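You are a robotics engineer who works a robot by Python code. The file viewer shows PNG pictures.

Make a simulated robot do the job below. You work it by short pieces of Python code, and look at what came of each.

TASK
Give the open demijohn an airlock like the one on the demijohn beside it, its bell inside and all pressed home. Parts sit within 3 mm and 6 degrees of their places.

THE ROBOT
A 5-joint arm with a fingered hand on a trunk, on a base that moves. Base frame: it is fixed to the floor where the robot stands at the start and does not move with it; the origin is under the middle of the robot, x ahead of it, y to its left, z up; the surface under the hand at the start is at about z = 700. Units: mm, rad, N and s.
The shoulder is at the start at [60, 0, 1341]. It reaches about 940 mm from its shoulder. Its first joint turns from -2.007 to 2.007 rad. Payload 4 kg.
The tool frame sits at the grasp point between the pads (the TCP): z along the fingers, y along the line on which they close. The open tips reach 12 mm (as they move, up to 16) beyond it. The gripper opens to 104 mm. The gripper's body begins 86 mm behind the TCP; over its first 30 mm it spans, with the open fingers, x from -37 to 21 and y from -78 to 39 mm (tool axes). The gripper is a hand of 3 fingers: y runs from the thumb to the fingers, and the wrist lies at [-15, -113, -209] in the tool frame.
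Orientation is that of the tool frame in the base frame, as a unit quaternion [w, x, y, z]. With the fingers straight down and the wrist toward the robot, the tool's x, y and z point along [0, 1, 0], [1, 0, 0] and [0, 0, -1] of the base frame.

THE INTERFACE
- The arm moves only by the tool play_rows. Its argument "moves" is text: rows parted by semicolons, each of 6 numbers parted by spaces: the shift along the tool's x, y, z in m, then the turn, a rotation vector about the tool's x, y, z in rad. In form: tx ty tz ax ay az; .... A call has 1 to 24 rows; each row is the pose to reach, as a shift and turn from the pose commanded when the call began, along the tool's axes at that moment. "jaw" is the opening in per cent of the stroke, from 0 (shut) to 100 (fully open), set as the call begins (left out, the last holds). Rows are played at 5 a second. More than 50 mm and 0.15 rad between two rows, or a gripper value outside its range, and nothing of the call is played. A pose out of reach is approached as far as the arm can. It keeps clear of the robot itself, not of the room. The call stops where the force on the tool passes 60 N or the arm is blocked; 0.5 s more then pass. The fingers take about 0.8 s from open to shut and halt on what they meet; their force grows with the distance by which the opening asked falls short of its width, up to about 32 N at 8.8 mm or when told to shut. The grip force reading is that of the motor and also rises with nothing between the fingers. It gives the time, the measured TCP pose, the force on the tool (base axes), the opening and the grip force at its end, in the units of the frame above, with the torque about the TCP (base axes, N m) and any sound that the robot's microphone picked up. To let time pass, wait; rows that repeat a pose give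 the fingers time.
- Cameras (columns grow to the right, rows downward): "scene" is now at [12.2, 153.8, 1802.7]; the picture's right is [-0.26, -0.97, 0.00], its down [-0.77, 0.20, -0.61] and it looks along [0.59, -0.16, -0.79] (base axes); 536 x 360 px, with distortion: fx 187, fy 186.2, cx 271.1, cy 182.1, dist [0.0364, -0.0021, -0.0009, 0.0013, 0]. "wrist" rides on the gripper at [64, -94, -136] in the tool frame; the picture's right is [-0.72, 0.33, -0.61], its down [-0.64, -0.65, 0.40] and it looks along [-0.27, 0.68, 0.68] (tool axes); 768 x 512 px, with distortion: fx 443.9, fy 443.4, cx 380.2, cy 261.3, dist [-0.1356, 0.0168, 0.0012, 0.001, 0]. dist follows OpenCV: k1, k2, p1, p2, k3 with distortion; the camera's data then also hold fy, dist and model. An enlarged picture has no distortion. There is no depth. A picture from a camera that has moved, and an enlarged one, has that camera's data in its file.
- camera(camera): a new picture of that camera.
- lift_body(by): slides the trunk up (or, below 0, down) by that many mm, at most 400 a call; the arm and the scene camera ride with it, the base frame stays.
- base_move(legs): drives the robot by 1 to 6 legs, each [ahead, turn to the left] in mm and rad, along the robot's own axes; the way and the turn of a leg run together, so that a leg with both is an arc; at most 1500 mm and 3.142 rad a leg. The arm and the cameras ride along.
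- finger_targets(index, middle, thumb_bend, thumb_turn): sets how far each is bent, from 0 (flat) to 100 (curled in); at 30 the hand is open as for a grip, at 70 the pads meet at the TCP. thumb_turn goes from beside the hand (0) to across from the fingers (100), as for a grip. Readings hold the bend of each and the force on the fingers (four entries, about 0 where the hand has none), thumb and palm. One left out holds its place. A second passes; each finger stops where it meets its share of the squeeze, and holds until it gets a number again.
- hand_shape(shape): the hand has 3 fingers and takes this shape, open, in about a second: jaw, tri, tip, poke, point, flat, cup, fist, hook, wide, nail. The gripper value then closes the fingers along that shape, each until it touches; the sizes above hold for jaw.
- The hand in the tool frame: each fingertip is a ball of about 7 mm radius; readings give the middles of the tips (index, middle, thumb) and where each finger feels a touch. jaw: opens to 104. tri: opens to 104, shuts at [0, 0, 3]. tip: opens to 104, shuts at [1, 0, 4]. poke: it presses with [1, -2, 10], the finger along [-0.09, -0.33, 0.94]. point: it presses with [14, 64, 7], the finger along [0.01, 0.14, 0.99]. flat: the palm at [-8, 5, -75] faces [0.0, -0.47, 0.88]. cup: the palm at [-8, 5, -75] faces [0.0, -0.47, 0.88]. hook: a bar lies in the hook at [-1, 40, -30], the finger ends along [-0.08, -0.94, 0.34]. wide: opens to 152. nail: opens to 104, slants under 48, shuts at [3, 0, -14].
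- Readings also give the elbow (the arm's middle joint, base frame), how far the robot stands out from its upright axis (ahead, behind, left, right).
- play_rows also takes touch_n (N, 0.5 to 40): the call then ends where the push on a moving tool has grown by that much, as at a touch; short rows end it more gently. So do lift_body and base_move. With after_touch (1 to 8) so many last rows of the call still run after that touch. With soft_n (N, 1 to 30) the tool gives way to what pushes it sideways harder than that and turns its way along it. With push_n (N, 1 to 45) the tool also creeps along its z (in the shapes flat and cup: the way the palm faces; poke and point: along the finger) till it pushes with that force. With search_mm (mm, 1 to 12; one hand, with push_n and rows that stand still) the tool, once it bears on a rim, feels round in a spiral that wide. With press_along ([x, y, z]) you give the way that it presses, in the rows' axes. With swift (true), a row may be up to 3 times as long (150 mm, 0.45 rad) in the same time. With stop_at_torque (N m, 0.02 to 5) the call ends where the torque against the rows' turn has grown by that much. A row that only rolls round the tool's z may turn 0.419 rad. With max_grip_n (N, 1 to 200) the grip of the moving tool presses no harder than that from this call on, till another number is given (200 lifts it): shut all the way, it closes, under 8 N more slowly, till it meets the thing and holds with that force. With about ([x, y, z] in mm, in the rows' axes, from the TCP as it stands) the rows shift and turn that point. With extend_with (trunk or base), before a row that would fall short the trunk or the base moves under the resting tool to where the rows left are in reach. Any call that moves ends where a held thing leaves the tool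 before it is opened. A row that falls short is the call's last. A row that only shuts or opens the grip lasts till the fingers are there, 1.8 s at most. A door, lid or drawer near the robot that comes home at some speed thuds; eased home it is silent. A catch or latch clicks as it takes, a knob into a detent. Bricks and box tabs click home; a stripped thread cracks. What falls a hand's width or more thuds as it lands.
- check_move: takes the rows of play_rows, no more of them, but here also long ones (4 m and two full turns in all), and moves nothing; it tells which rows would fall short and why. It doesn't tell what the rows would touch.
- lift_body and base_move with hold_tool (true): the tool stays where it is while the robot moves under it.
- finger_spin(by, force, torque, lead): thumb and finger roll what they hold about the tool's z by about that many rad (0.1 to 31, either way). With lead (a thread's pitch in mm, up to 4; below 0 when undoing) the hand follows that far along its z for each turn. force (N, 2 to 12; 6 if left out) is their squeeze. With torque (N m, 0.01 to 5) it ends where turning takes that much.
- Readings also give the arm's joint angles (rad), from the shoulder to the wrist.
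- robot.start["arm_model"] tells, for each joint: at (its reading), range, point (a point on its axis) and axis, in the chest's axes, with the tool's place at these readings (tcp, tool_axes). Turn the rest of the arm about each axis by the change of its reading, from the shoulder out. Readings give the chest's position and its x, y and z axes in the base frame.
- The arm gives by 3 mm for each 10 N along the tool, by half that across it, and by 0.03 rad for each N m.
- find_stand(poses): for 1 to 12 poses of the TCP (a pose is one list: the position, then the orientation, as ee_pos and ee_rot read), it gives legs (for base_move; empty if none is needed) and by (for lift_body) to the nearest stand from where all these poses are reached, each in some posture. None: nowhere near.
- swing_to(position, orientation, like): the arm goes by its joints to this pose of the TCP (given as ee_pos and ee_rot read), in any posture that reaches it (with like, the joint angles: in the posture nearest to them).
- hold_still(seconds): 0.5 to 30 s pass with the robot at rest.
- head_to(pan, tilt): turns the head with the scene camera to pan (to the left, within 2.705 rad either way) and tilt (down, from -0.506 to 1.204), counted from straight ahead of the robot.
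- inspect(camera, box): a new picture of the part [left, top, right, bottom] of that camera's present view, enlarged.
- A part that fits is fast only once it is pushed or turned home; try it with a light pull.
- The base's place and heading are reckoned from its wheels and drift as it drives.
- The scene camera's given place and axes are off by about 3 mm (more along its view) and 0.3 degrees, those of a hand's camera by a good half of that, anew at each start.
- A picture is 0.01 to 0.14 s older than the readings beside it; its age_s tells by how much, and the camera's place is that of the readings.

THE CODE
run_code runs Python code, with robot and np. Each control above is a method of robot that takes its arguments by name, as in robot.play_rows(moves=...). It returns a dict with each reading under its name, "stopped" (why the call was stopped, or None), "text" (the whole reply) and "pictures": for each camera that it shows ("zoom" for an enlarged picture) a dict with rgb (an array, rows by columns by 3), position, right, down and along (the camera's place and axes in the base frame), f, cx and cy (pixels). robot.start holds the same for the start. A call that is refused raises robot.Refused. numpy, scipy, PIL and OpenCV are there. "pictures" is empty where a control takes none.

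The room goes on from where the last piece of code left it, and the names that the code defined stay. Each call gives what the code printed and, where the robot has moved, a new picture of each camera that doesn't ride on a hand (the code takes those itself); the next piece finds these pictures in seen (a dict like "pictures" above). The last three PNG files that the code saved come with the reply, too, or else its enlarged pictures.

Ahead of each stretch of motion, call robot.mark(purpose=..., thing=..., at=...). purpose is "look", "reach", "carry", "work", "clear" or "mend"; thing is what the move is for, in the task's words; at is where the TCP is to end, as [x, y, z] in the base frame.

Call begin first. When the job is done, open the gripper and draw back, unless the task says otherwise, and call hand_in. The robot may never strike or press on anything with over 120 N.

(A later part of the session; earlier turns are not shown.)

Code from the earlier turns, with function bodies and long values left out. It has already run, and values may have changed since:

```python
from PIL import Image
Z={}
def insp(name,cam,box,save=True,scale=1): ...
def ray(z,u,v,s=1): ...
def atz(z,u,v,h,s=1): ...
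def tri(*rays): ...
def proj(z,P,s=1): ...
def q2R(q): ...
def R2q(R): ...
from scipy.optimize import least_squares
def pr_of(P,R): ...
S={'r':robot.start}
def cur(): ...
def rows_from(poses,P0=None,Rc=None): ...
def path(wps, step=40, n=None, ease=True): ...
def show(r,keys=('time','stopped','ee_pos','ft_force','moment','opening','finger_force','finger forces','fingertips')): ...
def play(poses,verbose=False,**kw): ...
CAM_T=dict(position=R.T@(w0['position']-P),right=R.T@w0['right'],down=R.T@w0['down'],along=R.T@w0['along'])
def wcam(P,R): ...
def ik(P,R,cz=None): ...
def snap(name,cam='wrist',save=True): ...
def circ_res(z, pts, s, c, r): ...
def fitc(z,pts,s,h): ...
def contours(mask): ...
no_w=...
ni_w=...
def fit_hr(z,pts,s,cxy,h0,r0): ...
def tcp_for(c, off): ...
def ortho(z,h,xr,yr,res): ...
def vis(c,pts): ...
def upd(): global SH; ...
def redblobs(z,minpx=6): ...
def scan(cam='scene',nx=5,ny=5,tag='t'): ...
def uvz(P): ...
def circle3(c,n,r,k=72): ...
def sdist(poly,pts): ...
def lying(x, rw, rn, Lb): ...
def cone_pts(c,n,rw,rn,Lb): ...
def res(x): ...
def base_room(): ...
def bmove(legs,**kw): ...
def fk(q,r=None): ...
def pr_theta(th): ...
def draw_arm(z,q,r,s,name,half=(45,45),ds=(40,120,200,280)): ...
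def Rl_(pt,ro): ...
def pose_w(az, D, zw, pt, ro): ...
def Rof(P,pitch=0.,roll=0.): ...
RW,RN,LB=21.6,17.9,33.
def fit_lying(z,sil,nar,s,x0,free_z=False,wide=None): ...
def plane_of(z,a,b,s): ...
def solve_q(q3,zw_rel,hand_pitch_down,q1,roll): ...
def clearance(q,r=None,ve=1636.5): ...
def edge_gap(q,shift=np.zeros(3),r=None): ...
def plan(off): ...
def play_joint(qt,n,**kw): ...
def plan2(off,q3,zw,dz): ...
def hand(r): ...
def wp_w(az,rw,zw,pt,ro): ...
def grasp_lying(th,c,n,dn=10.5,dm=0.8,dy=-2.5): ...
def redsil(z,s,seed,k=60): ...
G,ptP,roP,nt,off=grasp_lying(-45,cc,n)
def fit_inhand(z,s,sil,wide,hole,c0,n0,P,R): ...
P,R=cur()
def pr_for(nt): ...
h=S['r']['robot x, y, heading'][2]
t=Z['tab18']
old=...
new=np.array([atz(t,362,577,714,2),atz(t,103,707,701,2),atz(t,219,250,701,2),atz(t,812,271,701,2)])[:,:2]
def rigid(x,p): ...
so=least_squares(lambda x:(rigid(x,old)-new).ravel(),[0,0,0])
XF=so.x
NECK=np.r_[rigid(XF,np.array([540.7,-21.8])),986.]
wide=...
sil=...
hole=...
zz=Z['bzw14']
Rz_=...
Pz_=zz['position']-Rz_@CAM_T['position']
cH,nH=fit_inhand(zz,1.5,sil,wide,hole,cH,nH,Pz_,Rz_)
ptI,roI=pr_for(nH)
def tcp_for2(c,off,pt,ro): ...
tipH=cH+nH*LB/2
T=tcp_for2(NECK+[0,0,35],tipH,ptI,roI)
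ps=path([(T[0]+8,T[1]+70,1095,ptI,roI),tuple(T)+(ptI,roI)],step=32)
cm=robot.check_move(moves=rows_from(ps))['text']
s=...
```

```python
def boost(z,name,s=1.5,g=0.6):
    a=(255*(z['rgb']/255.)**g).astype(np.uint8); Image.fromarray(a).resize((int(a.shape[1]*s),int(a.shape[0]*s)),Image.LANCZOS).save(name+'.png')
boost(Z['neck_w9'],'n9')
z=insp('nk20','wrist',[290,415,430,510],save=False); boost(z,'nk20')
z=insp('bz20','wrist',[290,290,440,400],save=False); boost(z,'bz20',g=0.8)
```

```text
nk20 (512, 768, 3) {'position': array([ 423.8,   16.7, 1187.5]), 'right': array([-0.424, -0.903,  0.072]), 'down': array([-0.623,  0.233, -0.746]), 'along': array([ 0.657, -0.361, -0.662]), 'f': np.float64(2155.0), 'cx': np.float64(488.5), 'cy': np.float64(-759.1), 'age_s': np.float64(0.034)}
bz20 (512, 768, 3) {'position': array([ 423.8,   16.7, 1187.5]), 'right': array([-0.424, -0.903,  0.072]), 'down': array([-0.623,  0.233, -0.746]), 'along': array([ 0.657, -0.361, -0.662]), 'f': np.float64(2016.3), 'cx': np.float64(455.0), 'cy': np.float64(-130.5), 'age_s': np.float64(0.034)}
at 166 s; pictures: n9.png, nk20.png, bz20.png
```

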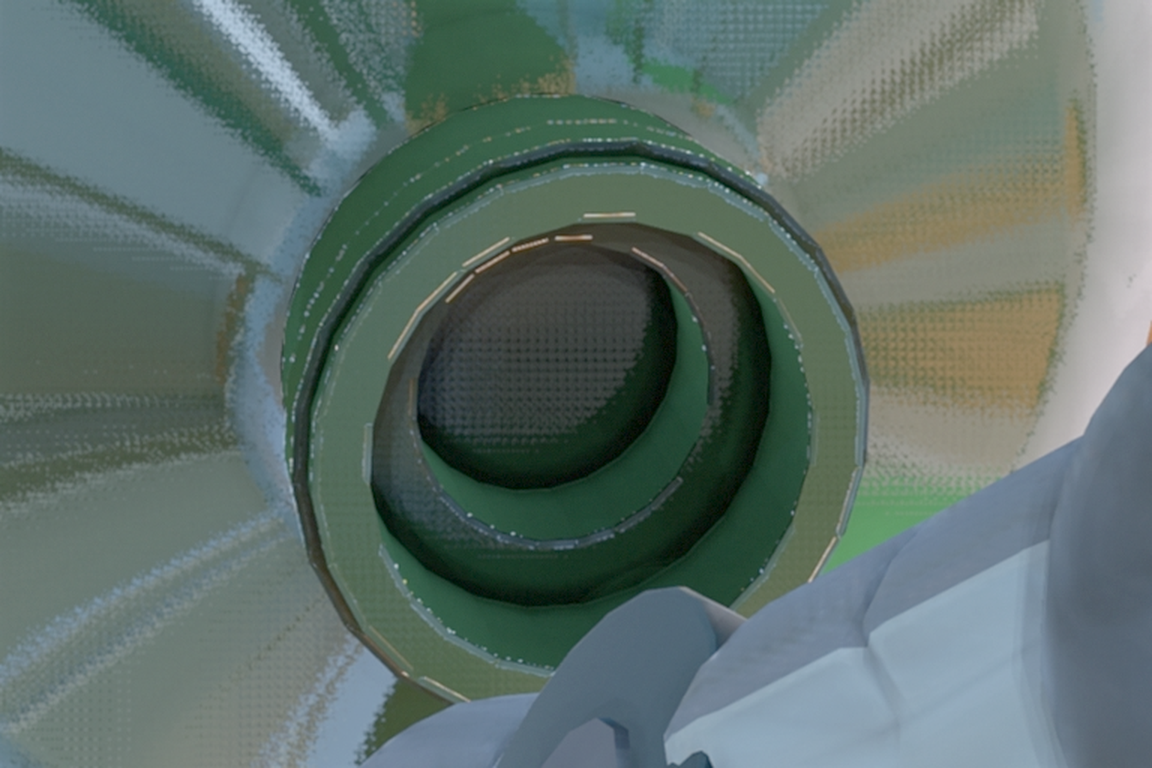

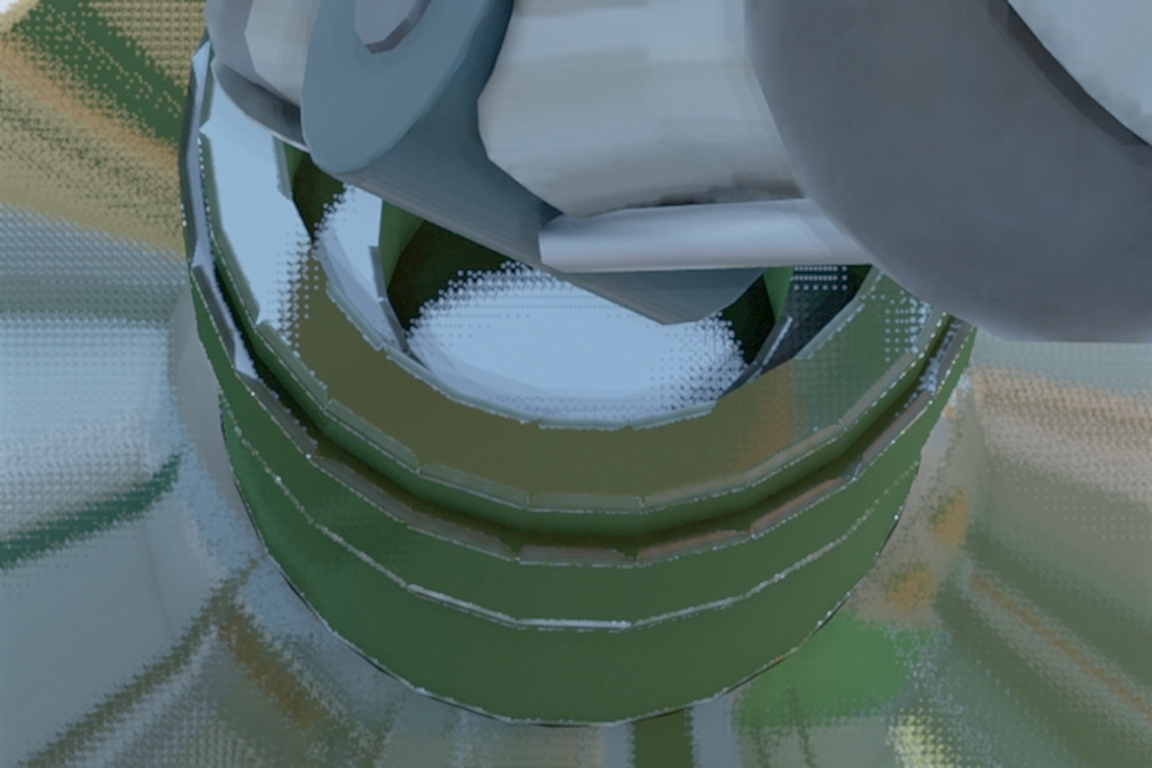

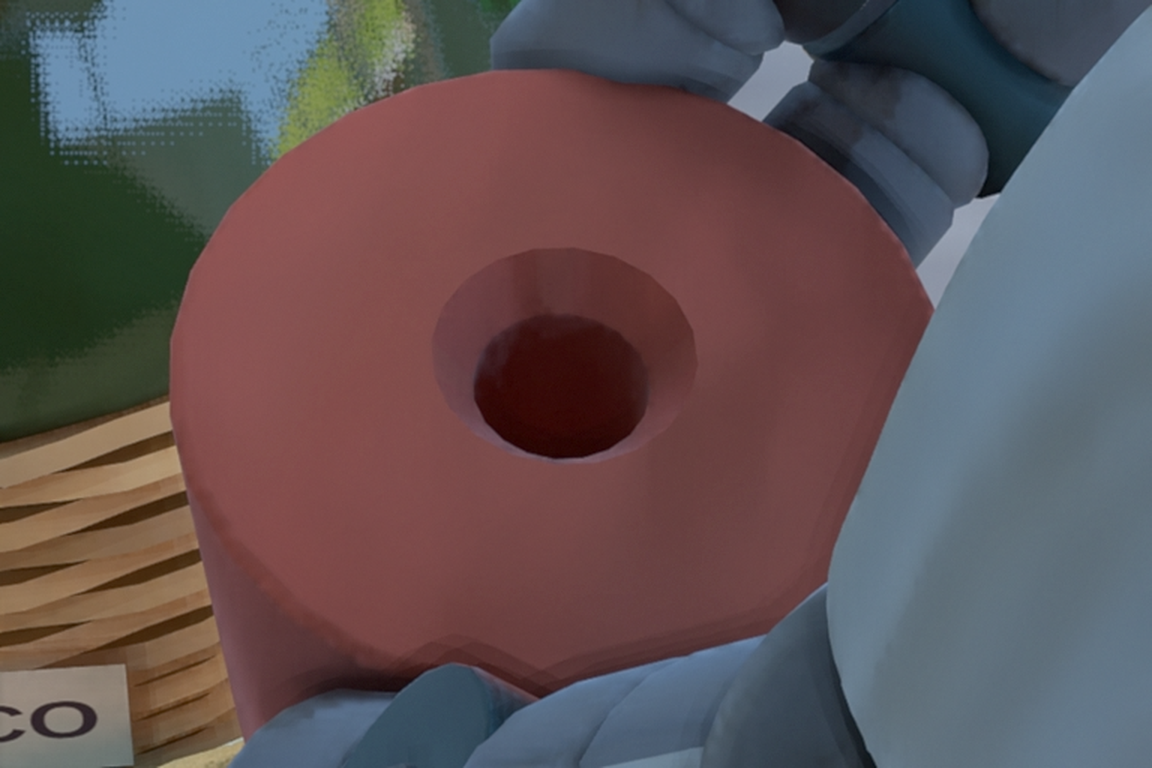

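```python
no9=[(568,163),(635,163),(700,175),(760,207),(808,255),(842,320),(858,395),(856,468),(836,538),(812,580),(408,673),(362,628),(330,570),(313,500),(315,420),(338,345),(378,275),(436,220),(500,182)]
ni9=[(583,220),(635,220),(700,238),(742,264),(772,295),(800,350),(809,410),(807,465),(792,520),(762,572),(730,607),(553,668),(500,660),(450,633),(412,592),(385,548),(371,485),(371,425),(391,358),(422,312),(455,277),(510,243)]
led9=[(772,370),(762,440),(735,500),(690,550),(580,604),(520,605),(465,590),(415,558),(380,510)]
for h in (982,984,986,988,990):
    print(h,fitc(Z['neck_w1'],no_w,1.5,h)[0],fitc(Z['neck_w9'],no9,1.5,h)[0],fitc(Z['neck_w1'],ni_w,1.5,h)[0],fitc(Z['neck_w9'],ni9,1.5,h)[0])
cc=fitc(Z['neck_w9'],ni9,1.5,986)[0]; print('ledge',fit_hr(Z['neck_w9'],led9,1.5,cc,970,21))
no20=[(200,135),(213,235),(258,328),(326,412),(418,474),(528,506),(643,508),(750,484),(845,430),(917,357),(948,315)]
ni20=[(288,150),(292,198),(330,293),(385,352),(455,398),(537,424),(630,425),(715,403),(797,358),(853,298)]
for h in (982,984,986,988,990): print(h,fitc(Z['nk20'],no20,1.5,h),fitc(Z['nk20'],ni20,1.5,h))
wide=[(490,70),(570,69),(690,92),(775,128),(855,188),(910,258),(933,308),(370,668),(300,628),(230,555),(185,480),(170,385),(188,275),(230,205),(285,152),(350,112),(420,86)]
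sil=[(490,70),(570,69),(690,92),(775,128),(855,188),(910,258),(933,308),(243,737),(210,590),(185,480),(170,385),(188,275),(230,205),(285,152),(350,112),(420,86)]
hole=[(570,247),(620,258),(662,285),(690,325),(697,365),(680,405),(645,440),(595,461),(545,462),(490,445),(450,410),(432,360),(441,315),(472,277),(520,252)]
P,R=cur(); cH2,nH2=fit_inhand(Z['bz20'],1.5,sil,wide,hole,cH,nH,P,R); print(cH2,nH2,'world n',R@nH2,'top',P+R@(cH2-nH2*LB/2),'tip',P+R@(cH2+nH2*LB/2))
```

```text
982 [543.573 -22.526  26.482] [538.13  -21.968  26.235] [543.75  -22.496  21.367] [537.768 -22.173  21.148]
984 [542.059 -22.171  26.238] [538.768 -21.705  26.08 ] [542.235 -22.141  21.171] [538.408 -21.91   21.023]
986 [540.546 -21.816  25.995] [539.407 -21.443  25.925] [540.72  -21.786  20.975] [539.049 -21.646  20.898]
988 [539.033 -21.46   25.752] [540.045 -21.181  25.77 ] [539.206 -21.43   20.779] [539.689 -21.383  20.773]
990 [537.519 -21.105  25.509] [540.683 -20.919  25.615] [537.691 -21.075  20.582] [540.329 -21.119  20.648]
ledge (array([969.655,  20.488]), np.float64(0.06648380155961553))
982 (array([518.131, -33.962,  26.462]), 0.08341353938079064) (array([517.335, -33.324,  20.537]), 0.1182696444431551)
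984 (array([517.213, -33.469,  26.204]), 0.08260170757231841) (array([516.424, -32.837,  20.337]), 0.11711769491030825)
986 (array([516.295, -32.976,  25.947]), 0.08178987680078266) (array([515.514, -32.35 ,  20.137]), 0.11596577937975903)
988 (array([515.376, -32.483,  25.689]), 0.08097804703310024) (array([514.604, -31.863,  19.937]), 0.11481389702926838)
990 (array([514.458, -31.99 ,  25.432]), 0.08016621823567859) (array([513.693, -31.376,  19.737]), 0.11366204785761638)
rms 2.38117909315356
[-6.014 -3.18   8.272] [-0.588 -0.056  0.807] world n [ 0.018  0.011 -1.   ] top [ 517.723  -30.648 1053.296] tip [ 518.311  -30.298 1020.304]
at 166 s; pictures: none, as the robot has not moved
```

```python
NECK=np.array([515.8,-32.7,987.])
cH=0.7*cH2+0.3*cH; nH=nH2; tipH=cH+nH*LB/2
ptI,roI=pr_for(nH); print(ptI,roI)
def at_tip(dz): 
    p=tcp_for2(NECK+[0,0,dz],tipH,ptI,roI); return p,Rof(p,ptI,roI)
robot.mark(purpose='carry',thing='bung of the airlock',at=at_tip(-10)[0].round(1).tolist())
r=play([at_tip(d) for d in (26,14,7,5)]); upd()
P,R=cur(); print('tip',P+R@tipH-NECK)
if np.linalg.norm((P+R@tipH-NECK)[:2])<2:
    r=play([at_tip(d) for d in (2,-1,-4,-7,-9,-10.5)],touch_n=3); hand(r)
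    P,R=cur(); print('tip',P+R@tipH-NECK)
z=insp('nk21','wrist',[260,280,470,460],save=False); boost(z,'nk21',g=0.75)
```

```text
-0.26778631080471293 0.8372826532159093
time=167.6; stopped=None; ee_pos=[518.2, -33.4, 1017.1]; ft_force=[0.4, 0.8, -0.2]; moment=[-0.04, 0.01, -0.01]; opening=33.9; finger_force=5.4; finger forces=[3.5, 1.6, 0.0, 0.0, 5.2, 0.0]; fingertips=[[6.2, 23.4, 4.1], [-10.3, 21.8, 4.1], [-0.4, -28.0, 3.5]]
  tool z [ 0.442  0.398 -0.804] y [ 0.721 -0.691  0.053] chest z 1339.8
tip [0.923 1.153 3.639]
time=169.5; stopped=None; ee_pos=[517.5, -34.9, 1001.9]; ft_force=[-0.7, -0.4, -0.3]; moment=[0.0, -0.05, 0.02]; opening=33.9; finger_force=5.6; finger forces=[3.4, 1.7, 0.0, 0.0, 5.2, 0.0]; fingertips=[[6.2, 23.4, 4.1], [-10.3, 21.8, 4.1], [-0.4, -28.0, 3.5]]
  tool z [ 0.437  0.396 -0.808] y [ 0.724 -0.687  0.055] chest z 1339.8
{'time': 169.5, 'bend': [58.0, 59.0, 55.0, 100.0], 'finger forces': [3.4, 1.7, 0.0, 0.0, 5.2, 0.0], 'fingertips': [[6.2, 23.4, 4.1], [-10.3, 21.8, 4.1], [-0.4, -28.0, 3.5]], 'touch': [[4.8, 19.6, 1.6], [-10.1, 17.0, 3.9], [0.4, -21.2, 3.0]], 'finger_force': 5.6, 'opening': 33.9}
tip [  0.111  -0.509 -11.566]
nk21 (512, 768, 3) {'position': array([ 422.9,   14.3, 1144. ]), 'right': array([-0.415, -0.905,  0.092]), 'down': array([-0.639,  0.218, -0.738]), 'along': array([ 0.648, -0.365, -0.668]), 'f': np.float64(1209.1), 'cx': np.float64(428.1), 'cy': np.float64(-51.1), 'age_s': np.float64(0.028)}
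at 170 s; pictures: scene, nk21.png
```

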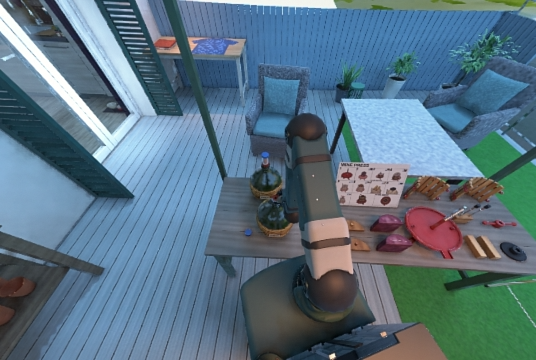

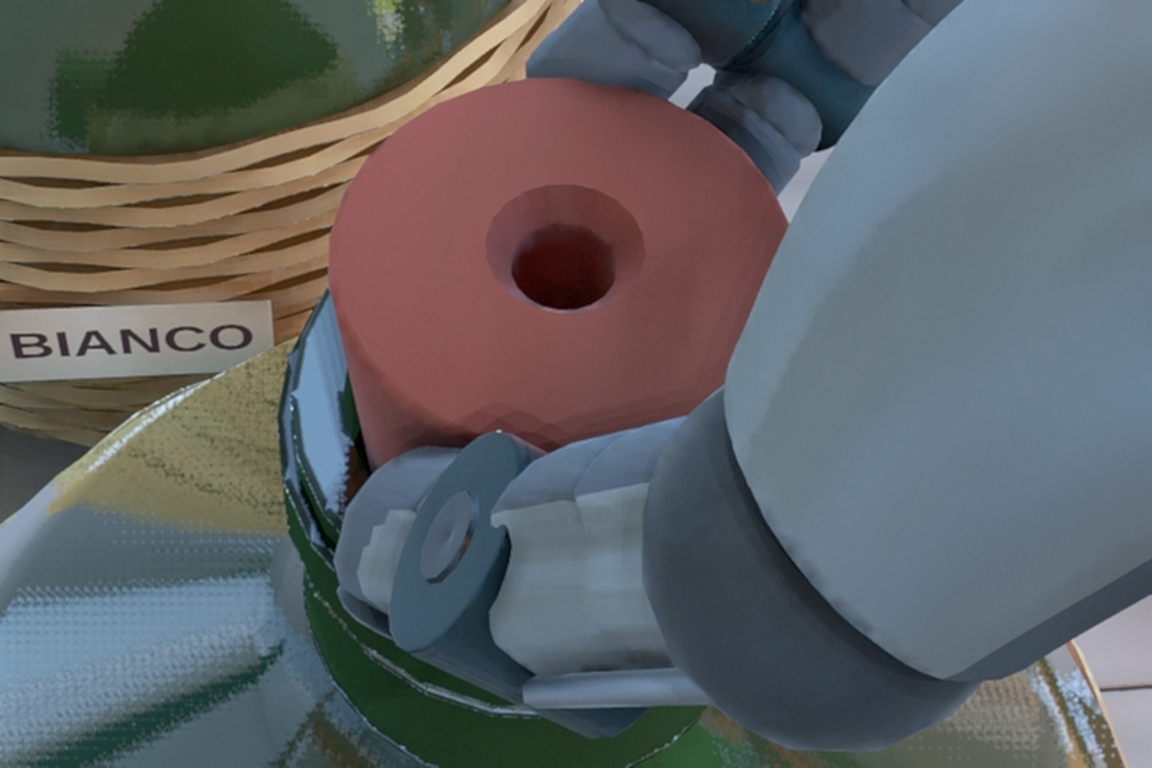

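```python
robot.mark(purpose='clear',thing='bung of the airlock',at=[518,-33,1040])
r=robot.play_rows(moves='0 0 0 0 0 0',jaw=58); S['r']=r; hand(r); print(r['text'].split('head pan')[1])
z=insp('nk22','wrist',[260,280,470,470],save=False); boost(z,'nk22',g=0.75)
P,R=cur(); (pt0,ro0),_=pr_of(P,R)
PR=tcp_for(NECK+[0,0,45],[-2,0,11])
ps=path([tuple(P+[0,0,26])+(pt0,ro0),tuple(PR)+(0,0)],step=42)
for p,R_ in ps: print(p)
r=play(ps); upd()
z=insp('nk23','wrist',[200,290,440,500],save=False); boost(z,'nk23',g=0.75)
```

```text
{'time': 170.7, 'bend': [47.0, 47.0, 46.0, 99.0], 'finger forces': [0.0, 0.0, 0.0, 0.0, 0.1, 0.0], 'fingertips': [[5.3, 36.8, 4.7], [-11.3, 37.2, 3.3], [0.0, -37.7, 3.1]], 'touch': None, 'finger_force': 0.1, 'opening': 61.1}
, tilt: [-0.298, 0.902]
stops so far: 1
nk22 (512, 768, 3) {'position': array([ 422.8,   14.4, 1144.2]), 'right': array([-0.415, -0.905,  0.092]), 'down': array([-0.638,  0.218, -0.738]), 'along': array([ 0.648, -0.365, -0.668]), 'f': np.float64(1142.4), 'cx': np.float64(425.7), 'cy': np.float64(-48.3), 'age_s': np.float64(0.032)}
[ 517.5    -34.9   1020.722]
[ 517.353  -34.507 1036.873]
[ 517.153  -33.973 1039.76 ]
[ 516.953  -33.438 1041.215]
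[ 516.753  -32.902 1042.052]
[ 516.552  -32.366 1042.544]
[ 516.352  -31.83  1042.821]
[ 516.151  -31.294 1042.958]
[ 516.001  -30.892 1042.996]
[ 515.931  -30.704 1043.   ]
time=173.1; stopped=None; ee_pos=[513.8, -30.9, 1044.9]; ft_force=[-0.2, 0.4, -0.2]; moment=[-0.01, 0.0, 0.03]; opening=61.4; finger_force=0.2; finger forces=[0.0, 0.0, 0.1, 0.1, 0.1, 0.1]; fingertips=[[5.3, 36.8, 4.7], [-11.3, 37.2, 3.3], [0.0, -37.7, 3.1]]
  tool z [ 0.001 -0.004 -1.   ] y [ 0.998 -0.062  0.002] chest z 1339.8
nk23 (512, 768, 3) {'position': array([ 424.4,   38.6, 1180.1]), 'right': array([ 0.281, -0.735,  0.618]), 'down': array([-0.69 , -0.602, -0.402]), 'along': array([ 0.667, -0.313, -0.676]), 'f': np.float64(1002.8), 'cx': np.float64(531.7), 'cy': np.float64(-65.2), 'age_s': np.float64(0.04)}
at 173 s; pictures: scene, nk22.png, nk23.png
```

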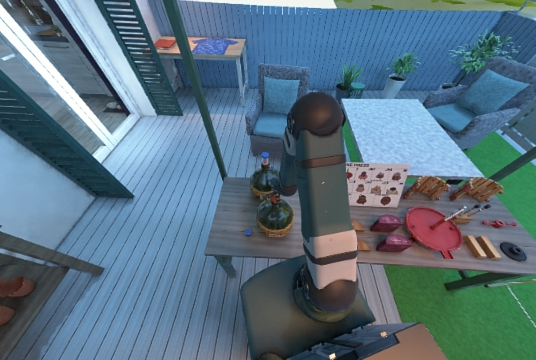

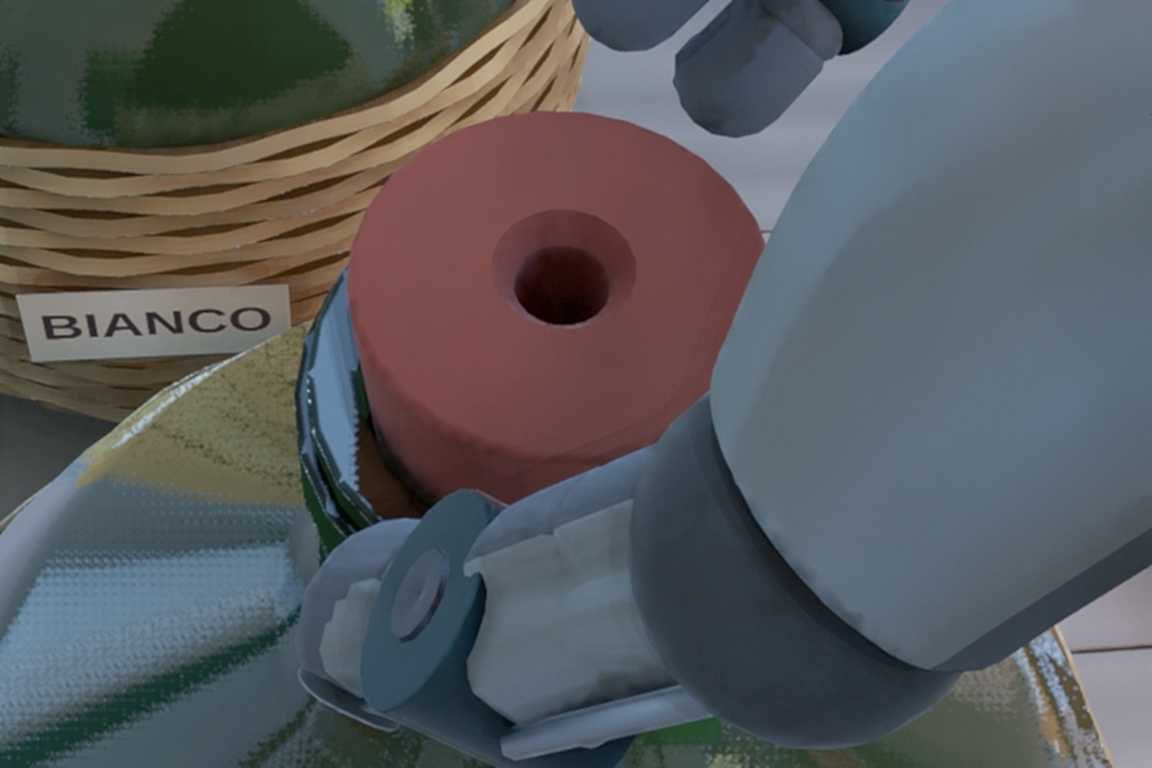

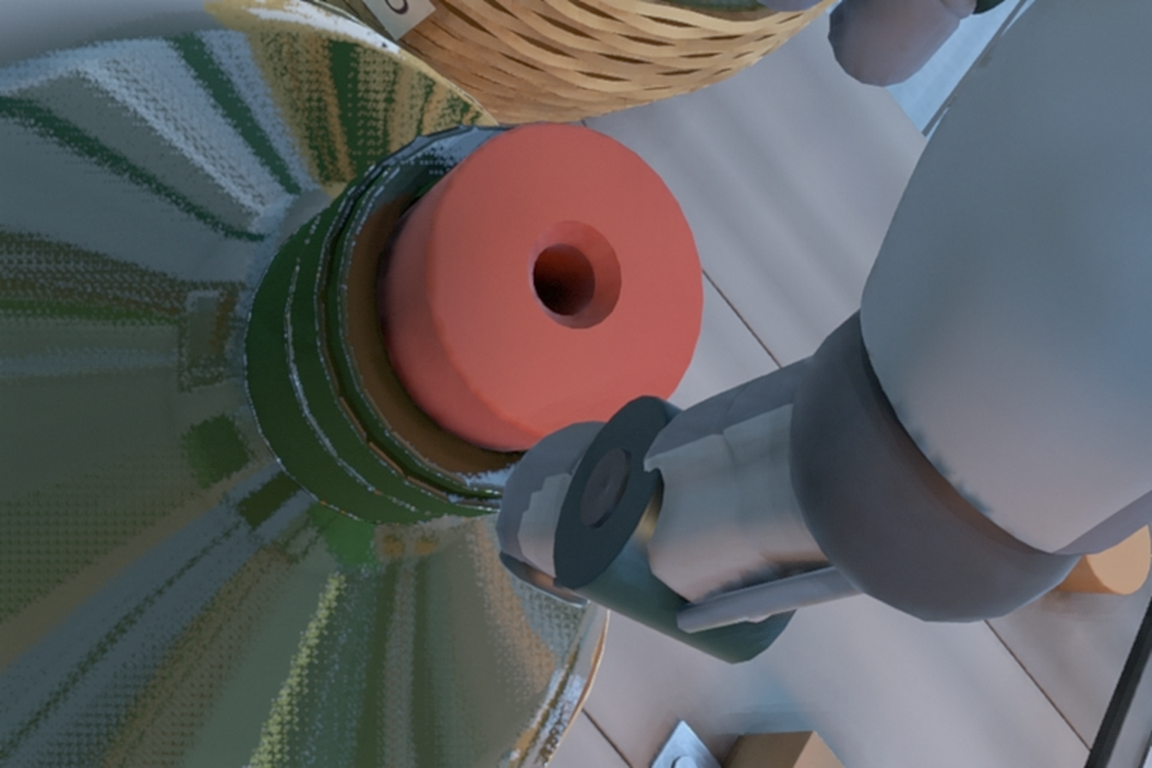

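```python
bt=[(540,123),(585,125),(625,145),(665,185),(692,235),(703,290),(698,345),(680,388),(500,417),(465,380),(438,325),(429,270),(436,210),(455,168),(495,137)]
bh=[(572,221),(598,230),(616,255),(621,285),(612,313),(590,328),(565,325),(540,303),(529,270),(535,240),(552,225)]
nr=[(400,168),(365,205),(343,255),(337,305),(346,365),(372,420),(410,465),(455,492),(490,498)]
print('rim',fitc(Z['nk23'],nr,1.5,987))
for h in (1002,1004,1006,1008): print(h,fitc(Z['nk23'],bt,1.5,h),fitc(Z['nk23'],bh,1.5,h))
PR=tcp_for([515.8,-32.7,1004.5],[-2,0.5,11]); print(PR)
robot.mark(purpose='work',thing='bung of the airlock',at=PR.round(1).tolist())
r=play([(PR+[0,0,d],Rof(PR)) for d in (25,20,15,12,10,10)],jaw=0,max_grip_n=200); hand(r)
```

```text
rim (array([515.709, -33.02 ,  25.481]), 0.1291313987688512)
1002 (array([517.646, -33.846,  21.657]), 0.2269865627038945) (array([518.058, -34.084,   7.327]), 0.11978017089191359)
1004 (array([516.599, -33.032,  21.414]), 0.22443725252647467) (array([517.006, -33.268,   7.245]), 0.11843497373993217)
1006 (array([515.552, -32.219,  21.171]), 0.22188793817773378) (array([515.955, -32.452,   7.163]), 0.117089776940105)
1008 (array([514.505, -31.405,  20.927]), 0.2193386175823628) (array([514.903, -31.635,   7.08 ]), 0.11574458206127321)
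[ 515.432  -30.672 1015.5  ]
time=174.8; stopped=None; ee_pos=[517.0, -29.9, 1025.4]; ft_force=[0.1, 0.7, 0.8]; moment=[-0.02, 0.0, -0.02]; opening=14.9; finger_force=0.0; finger forces=[0.1, 0.1, 0.0, 0.0, 0.1, 0.0]; fingertips=[[5.8, 10.4, 4.1], [-10.1, 11.8, 4.3], [0.4, -18.7, 2.7]]
  tool z [ 0.003 -0.003 -1.   ] y [ 0.998 -0.062  0.003] chest z 1339.8
{'time': 174.8, 'bend': [68.0, 66.0, 62.0, 100.0], 'finger forces': [0.1, 0.1, 0.0, 0.0, 0.1, 0.0], 'fingertips': [[5.8, 10.4, 4.1], [-10.1, 11.8, 4.3], [0.4, -18.7, 2.7]], 'touch': None, 'finger_force': 0.0, 'opening': 14.9}
at 175 s; pictures: scene
```

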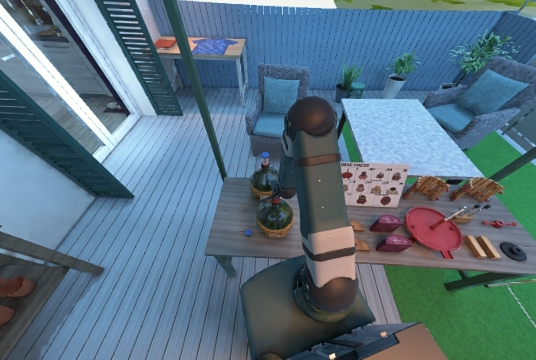

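```python
r=play([(PR+[0,0,d],Rof(PR)) for d in (6,3,0,-2,-4,-6)],touch_n=3); hand(r)
r=robot.play_rows(moves='; '.join(['0 0 0 0 0 0']*8),push_n=30); S['r']=r; print(r['text'])
z=insp('nk24','wrist',[230,270,470,460],save=False); boost(z,'nk24',g=0.75)
```

```text
time=176.7; stopped=stopped in row 6: the force on the tool changed by as much as was asked; the commanded pose now lies on the row's line, as far along as the tool got; ee_pos=[514.7, -31.6, 1012.7]; ft_force=[-0.1, 0.5, -0.1]; moment=[0.0, -0.04, -0.02]; opening=0.2; finger_force=31.7; finger forces=[0.1, 0.0, 0.0, 0.0, 0.0, 0.0]; fingertips=[[6.2, 3.2, 4.6], [-10.0, 1.2, 3.0], [-0.6, -2.9, 1.9]]
  tool z [-0.008  0.    -1.   ] y [ 0.998 -0.069 -0.008] chest z 1339.7
{'time': 176.7, 'bend': [70.0, 72.0, 72.0, 100.0], 'finger forces': [0.1, 0.0, 0.0, 0.0, 0.0, 0.0], 'fingertips': [[6.2, 3.2, 4.6], [-10.0, 1.2, 3.0], [-0.6, -2.9, 1.9]], 'touch': None, 'finger_force': 31.7, 'opening': 0.2}
time: 178.9
ee_pos: [517.9, -30.6, 1010.8]
ee_rot: [0.003, 0.732, 0.681, 0.006]
ft_force: [4.7, -4.3, 28.9]
mean force: [2.12, -3.3, 24.05]
moment: [0.03, -0.05, -0.04]
opening: 0.2
finger_force: 19.6
shape: jaw
bend: [72.0, 72.0, 74.0, 100.0]
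finger forces: [0.0, 0.0, 0.0, 0.0, 0.0, 0.0]
fingertips: [[5.5, -2.5, 2.1], [-12.5, -0.2, 1.9], [-3.0, 0.6, -0.3]]
joint angles: [0.098, 0.742, 0.0, 2.281, 0.0, -0.538, 0.009]
elbow: [324.9, -32.5, 1566.0]
joints allow a turn about the tool's z of: [0.0, 0.0]
trunk travel left (down, up): [-854.0, 136.0]
robot x, y, heading: [9.1, -18.7, 0.032]
stands out: [553.0, 286.0, 326.0, 326.0]
chest position: [7.2, -18.9, 1341.5]
chest axes: [[0.9995, 0.0327, 0.0013], [-0.0327, 0.9995, 0.0004], [-0.0013, -0.0004, 1.0]]
head pan, tilt: [-0.298, 0.902]
stops so far: 1
nk24 (512, 768, 3) {'position': array([ 429.6,   40. , 1146. ]), 'right': array([ 0.266, -0.743,  0.615]), 'down': array([-0.692, -0.591, -0.415]), 'along': array([ 0.671, -0.315, -0.671]), 'f': np.float64(1140.7), 'cx': np.float64(467.0), 'cy': np.float64(-22.6), 'age_s': np.float64(0.056)}
at 179 s; pictures: scene, nk24.png
```

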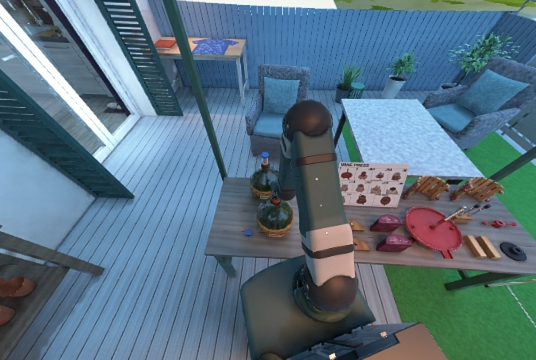

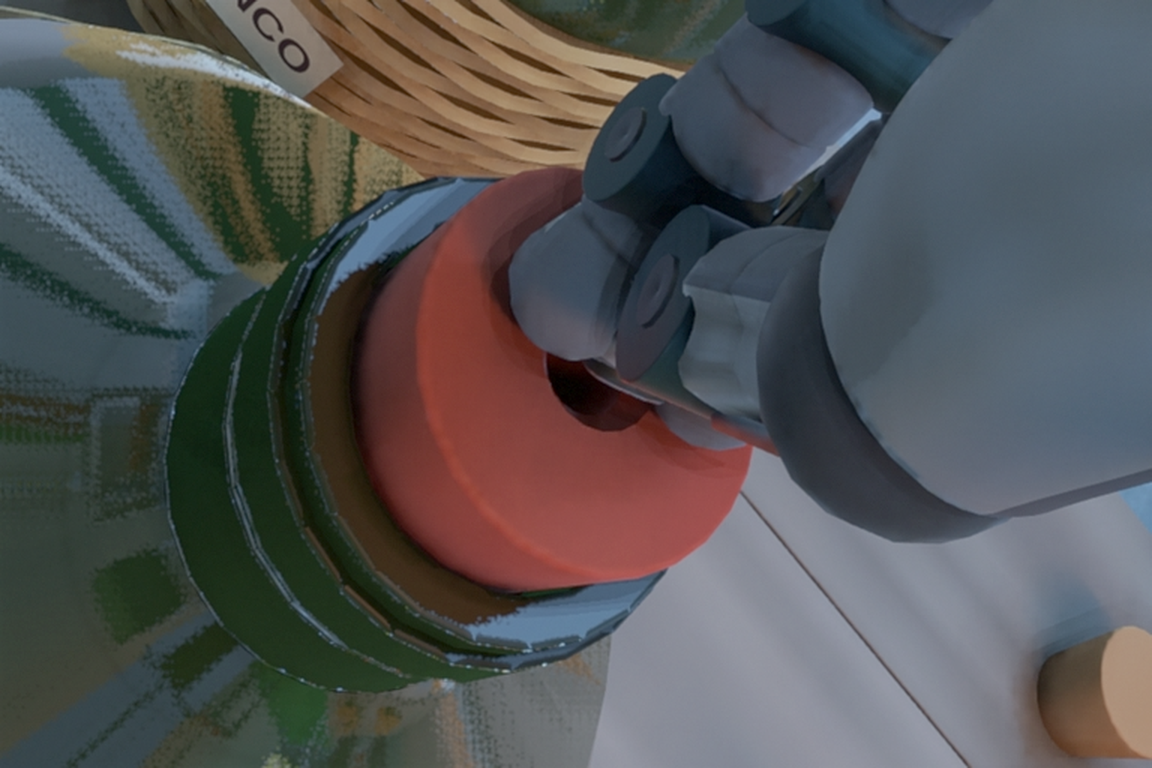

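```python
bt=[(560,166),(515,175),(470,203),(440,245),(420,300),(417,360),(430,425),(462,487),(505,540),(555,572),(610,582),(665,570),(710,538),(740,495),(751,452)]
nr=[(400,197),(355,235),(320,285),(302,345),(302,410),(320,480),(360,550),(415,610),(475,643),(530,652),(585,640),(635,608),(665,570)]
def rel_height(z,s,top,rim,r_top=21.4,r_rim=25.7):
    def f(x): return np.r_[circ_res(z,rim,s,np.array([x[0],x[1],x[2]]),r_rim),circ_res(z,top,s,np.array([x[0],x[1],x[2]+x[3]]),x[4])]
    so=least_squares(f,[516,-33,987,17,21.4],loss='soft_l1',f_scale=0.3); return so.x,np.std(so.fun)
print('now',rel_height(Z['nk24'],1.5,bt,nr))
print('before',rel_height(Z['nk23'],1.5,[(540,123),(585,125),(625,145),(665,185),(692,235),(703,290),(698,345),(680,388),(500,417),(465,380),(438,325),(429,270),(436,210),(455,168),(495,137)],[(400,168),(365,205),(343,255),(337,305),(346,365),(372,420),(410,465),(455,492),(490,498)]))
def f(x): return np.r_[circ_res(Z['ref_w1'],[(410,374),(380,376),(360,392),(358,425),(375,470),(410,520),(460,570),(510,600),(555,611),(590,597),(601,570)],1.5,np.array([x[0],x[1],x[2]]),25.7),circ_res(Z['ref_w1'],[(470,326),(447,330),(437,355),(445,395),(475,440),(520,485),(570,513),(610,517),(631,500),(630,475)],1.5,np.array([x[0],x[1],x[2]+x[3]]),x[4])]
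print('ref',least_squares(f,[799,-25,987,17,21.4]).x)
```

```text
now (array([517.257, -32.226, 988.041,  15.306,  21.419]), np.float64(0.1911830804460871))
before (array([516.884, -33.512, 984.897,  18.305,  21.541]), np.float64(0.2582346194652551))
ref [791.119 -24.027 990.206  16.303  20.566]
at 179 s; pictures: none, as the robot has not moved
```

```python
BODY=np.r_[rigid(XF,np.array([562.5,-285.3])),813.]; print(BODY)
T=tcp_for(BODY+[0,0,60],[-2.5,-2,0])
robot.mark(purpose='reach',thing='body of the airlock',at=(T-[0,0,78]).round(1).tolist())
ps=path([(517.5,-32,1045),(520,-110,1045),(530,-250,960),tuple(T)],step=42)
P,R=cur()
for p,R_ in ps: print(p)
rows=rows_from(ps,P-[0,0,8],R)
rl=rows.split('; ')
r=robot.play_rows(moves=rl[0]); S['r']=r; show(r)
ps=path([(518,-45,1050),(521,-120,1042),(530,-250,960),tuple(T)],step=42)
r=play(ps,jaw=60,max_grip_n=8); upd(); hand(r)
w25=snap('w25'); uv=proj(w25,BODY-[0,0,25])[0]
z=insp('bd25','wrist',[int(uv[0]-105),int(uv[1]-70),int(uv[0]+105),int(uv[1]+70)],scale=1.5)
z=insp('nk25s','scene',[250,145,298,215],scale=2.5)
```

```text
[ 533.654 -295.938  813.   ]
[ 517.643  -30.841 1028.533]
[ 518.013  -51.092 1045.   ]
[ 519.132  -86.913 1045.   ]
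[ 520.587 -122.673 1044.048]
[ 522.475 -156.75  1033.506]
[ 524.551 -187.781 1015.784]
[ 526.758 -216.043  993.891]
[ 529.128 -241.786  969.094]
[ 531.667 -264.058  941.202]
[ 534.084 -281.106  909.81 ]
[ 535.855 -291.033  884.905]
[ 536.681 -294.895  873.   ]
time=179.8; stopped=None; ee_pos=[513.9, -29.7, 1024.2]; ft_force=[0.7, 0.4, -0.7]; moment=[0.03, -0.01, -0.04]; opening=0.2; finger_force=11.3; finger forces=[0.0, 0.0, 0.0, 0.0, 0.1, 0.0]; fingertips=[[6.7, 2.1, 2.7], [-10.6, 2.0, 2.7], [-1.6, 0.5, 0.1]]
  tool z [-0.008  0.003 -1.   ] y [ 0.998 -0.069 -0.009] chest z 1341.1
time=182.5; stopped=None; ee_pos=[539.1, -294.7, 869.9]; ft_force=[0.0, 0.6, -0.6]; moment=[-0.02, -0.03, -0.02]; opening=61.8; finger_force=0.1; finger forces=[0.1, 0.0, 0.1, 0.0, 0.0, 0.1]; fingertips=[[6.1, 38.2, 3.6], [-10.9, 37.8, 4.1], [0.3, -39.3, 3.0]]
  tool z [-0.007  0.001 -1.   ] y [ 0.846 -0.533 -0.006] chest z 1341.0
{'time': 182.5, 'bend': [46.0, 46.0, 47.0, 99.0], 'finger forces': [0.1, 0.0, 0.1, 0.0, 0.0, 0.1], 'fingertips': [[6.1, 38.2, 3.6], [-10.9, 37.8, 4.1], [0.3, -39.3, 3.0]], 'touch': None, 'finger_force': 0.1, 'opening': 61.8}
bd25 (512, 768, 3) {'position': array([ 494.4, -189.9, 1007.2]), 'right': array([-0.105, -0.785,  0.611]), 'down': array([-0.896, -0.192, -0.4  ]), 'along': array([ 0.431, -0.589, -0.683]), 'f': np.float64(1477.6), 'cx': np.float64(754.9), 'cy': np.float64(-226.4), 'age_s': np.float64(0.033)}
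nk25s (357, 536, 3) {'position': array([  16.1,  133.1, 1803.7]), 'right': array([-0.263, -0.965,  0.   ]), 'down': array([-0.757,  0.206, -0.62 ]), 'along': array([ 0.598, -0.163, -0.784]), 'f': np.float64(952.4), 'cx': np.float64(253.2), 'cy': np.float64(189.3), 'age_s': np.float64(0.022)}
at 183 s; pictures: scene, w25.png, bd25.png, nk25s.png
```

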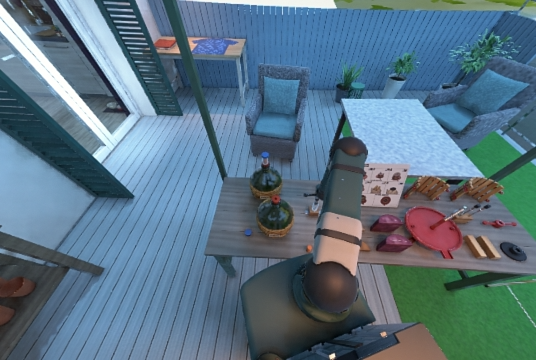

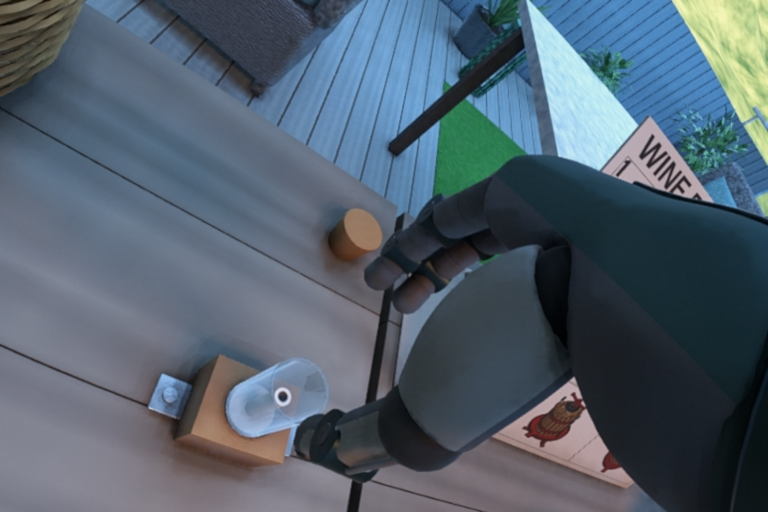

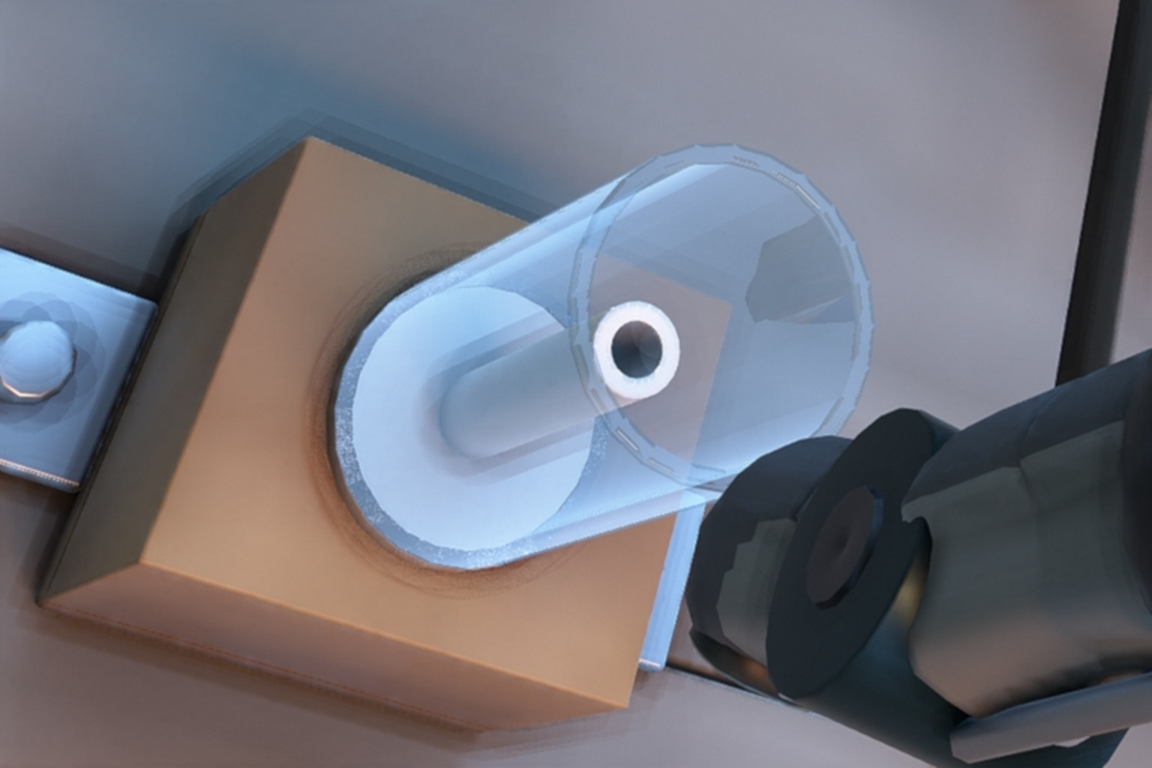

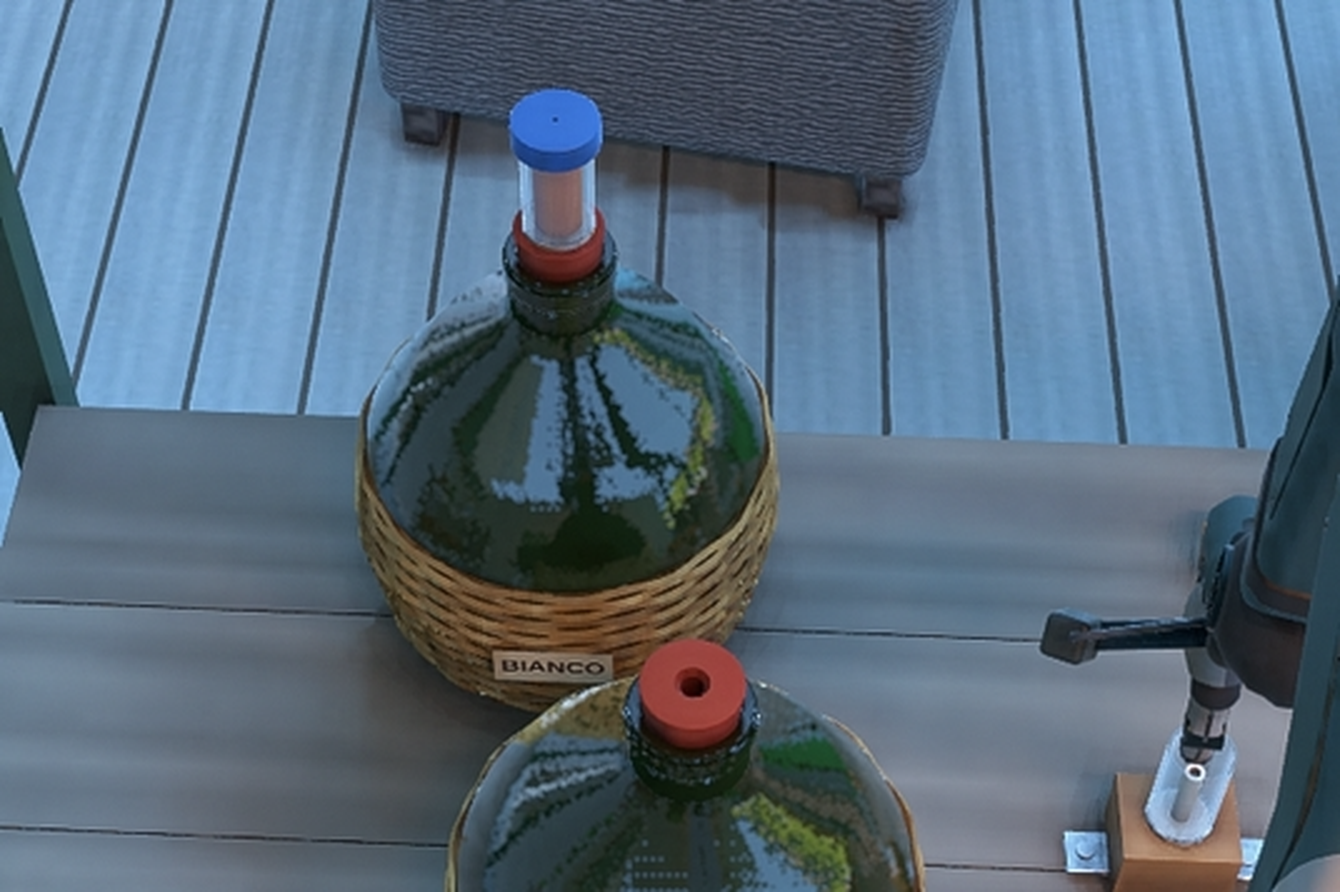

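```python
zb=Z['bd25']
pb=atz(zb,37,603,701,1.5); print('block bottom corner',pb)
o,d=ray(zb,140,563,1.5); t=((pb-o)[:2]@d[:2])/(d[:2]@d[:2]); print('block top corner',o+d*t)
hb=(o+d*t)[2]
rim=[(700,145),(740,146),(778,160),(812,184),(841,220),(861,265),(872,315),(869,365),(853,410),(680,481),(640,462),(607,425),(583,380),(570,330),(570,285),(580,238),(600,198),(630,170),(663,152)]
base=[(400,293),(368,322),(343,365),(332,412),(336,460),(355,505),(385,542),(425,565),(470,571)]
flo=[(470,287),(420,300),(380,335),(357,380),(355,435),(372,485),(405,525),(450,548),(495,548),(540,525),(575,485)]
tube=[(637,300),(665,313),(680,350),(668,385),(637,400),(607,386),(594,350),(606,315)]
cb=fitc(zb,base,1.5,hb); print('base',cb)
print('rim',fit_hr(zb,rim,1.5,cb[0],813,17),'floor',fit_hr(zb,flo,1.5,cb[0],750,15),'tube',fit_hr(zb,tube,1.5,cb[0],790,5))
for h in (805,810,815): print(h,fitc(zb,rim,1.5,h))
print('corners',[atz(zb,*uv,hb,1.5) for uv in [(140,563),(309,137),(731,303),(627,707)]])
```

```text
block bottom corner [ 521.477 -264.975  701.   ]
block top corner [ 521.353 -265.019  741.249]
base (array([ 536.191, -302.292,   17.379]), 0.05933189729702265)
rim (array([803.057,  17.167]), np.float64(0.19101413449561455)) floor (array([741.827,  15.097]), np.float64(0.2241029412754935)) tube (array([783.313,   5.107]), np.float64(0.0644374170465711))
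805 (array([ 535.977, -301.158,   16.957]), 0.14125687808573764)
810 (array([ 534.949, -298.407,   16.538]), 0.13775650318529092)
815 (array([ 533.921, -295.655,   16.119]), 0.13425670007725105)
corners [array([ 521.353, -265.019,  741.249]), array([ 568.547, -280.446,  741.249]), array([ 550.145, -336.929,  741.249]), array([ 502.885, -321.686,  741.249])]
at 183 s; pictures: none, as the robot has not moved
```

```python
BODY=np.array([536.1,-301.8,804.])
G=tcp_for(BODY,[-2.5,-2,-17]); print(G)
robot.mark(purpose='reach',thing='body of the airlock',at=G.round(1).tolist())
r=play(path([(G[0],G[1],835),tuple(G)],n=6),jaw=54); upd()
P,R=cur(); print('body in tool',R.T@(BODY-P))
z=insp('bd26','wrist',[200,260,470,440],scale=1.5)
```

```text
[ 539.136 -300.783  787.   ]
time=184.2; stopped=None; ee_pos=[539.9, -302.3, 787.4]; ft_force=[-0.2, 0.2, -0.2]; moment=[0.03, 0.04, -0.02]; opening=56.3; finger_force=0.0; finger forces=[0.0, 0.0, 0.0, 0.1, 0.1, 0.0]; fingertips=[[6.4, 35.7, 4.3], [-10.7, 35.3, 4.4], [-0.3, -35.6, 3.2]]
  tool z [ 0.002 -0.004 -1.   ] y [ 0.842 -0.539  0.004] chest z 1341.0
body in tool [ -1.659  -3.412 -16.609]
bd26 (512, 768, 3) {'position': array([ 496.8, -196. ,  923.4]), 'right': array([-0.116, -0.779,  0.615]), 'down': array([-0.895, -0.186, -0.405]), 'along': array([ 0.43 , -0.598, -0.676]), 'f': np.float64(1203.4), 'cx': np.float64(515.4), 'cy': np.float64(3.7), 'age_s': np.float64(0.039)}
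at 184 s; pictures: scene, bd26.png
```

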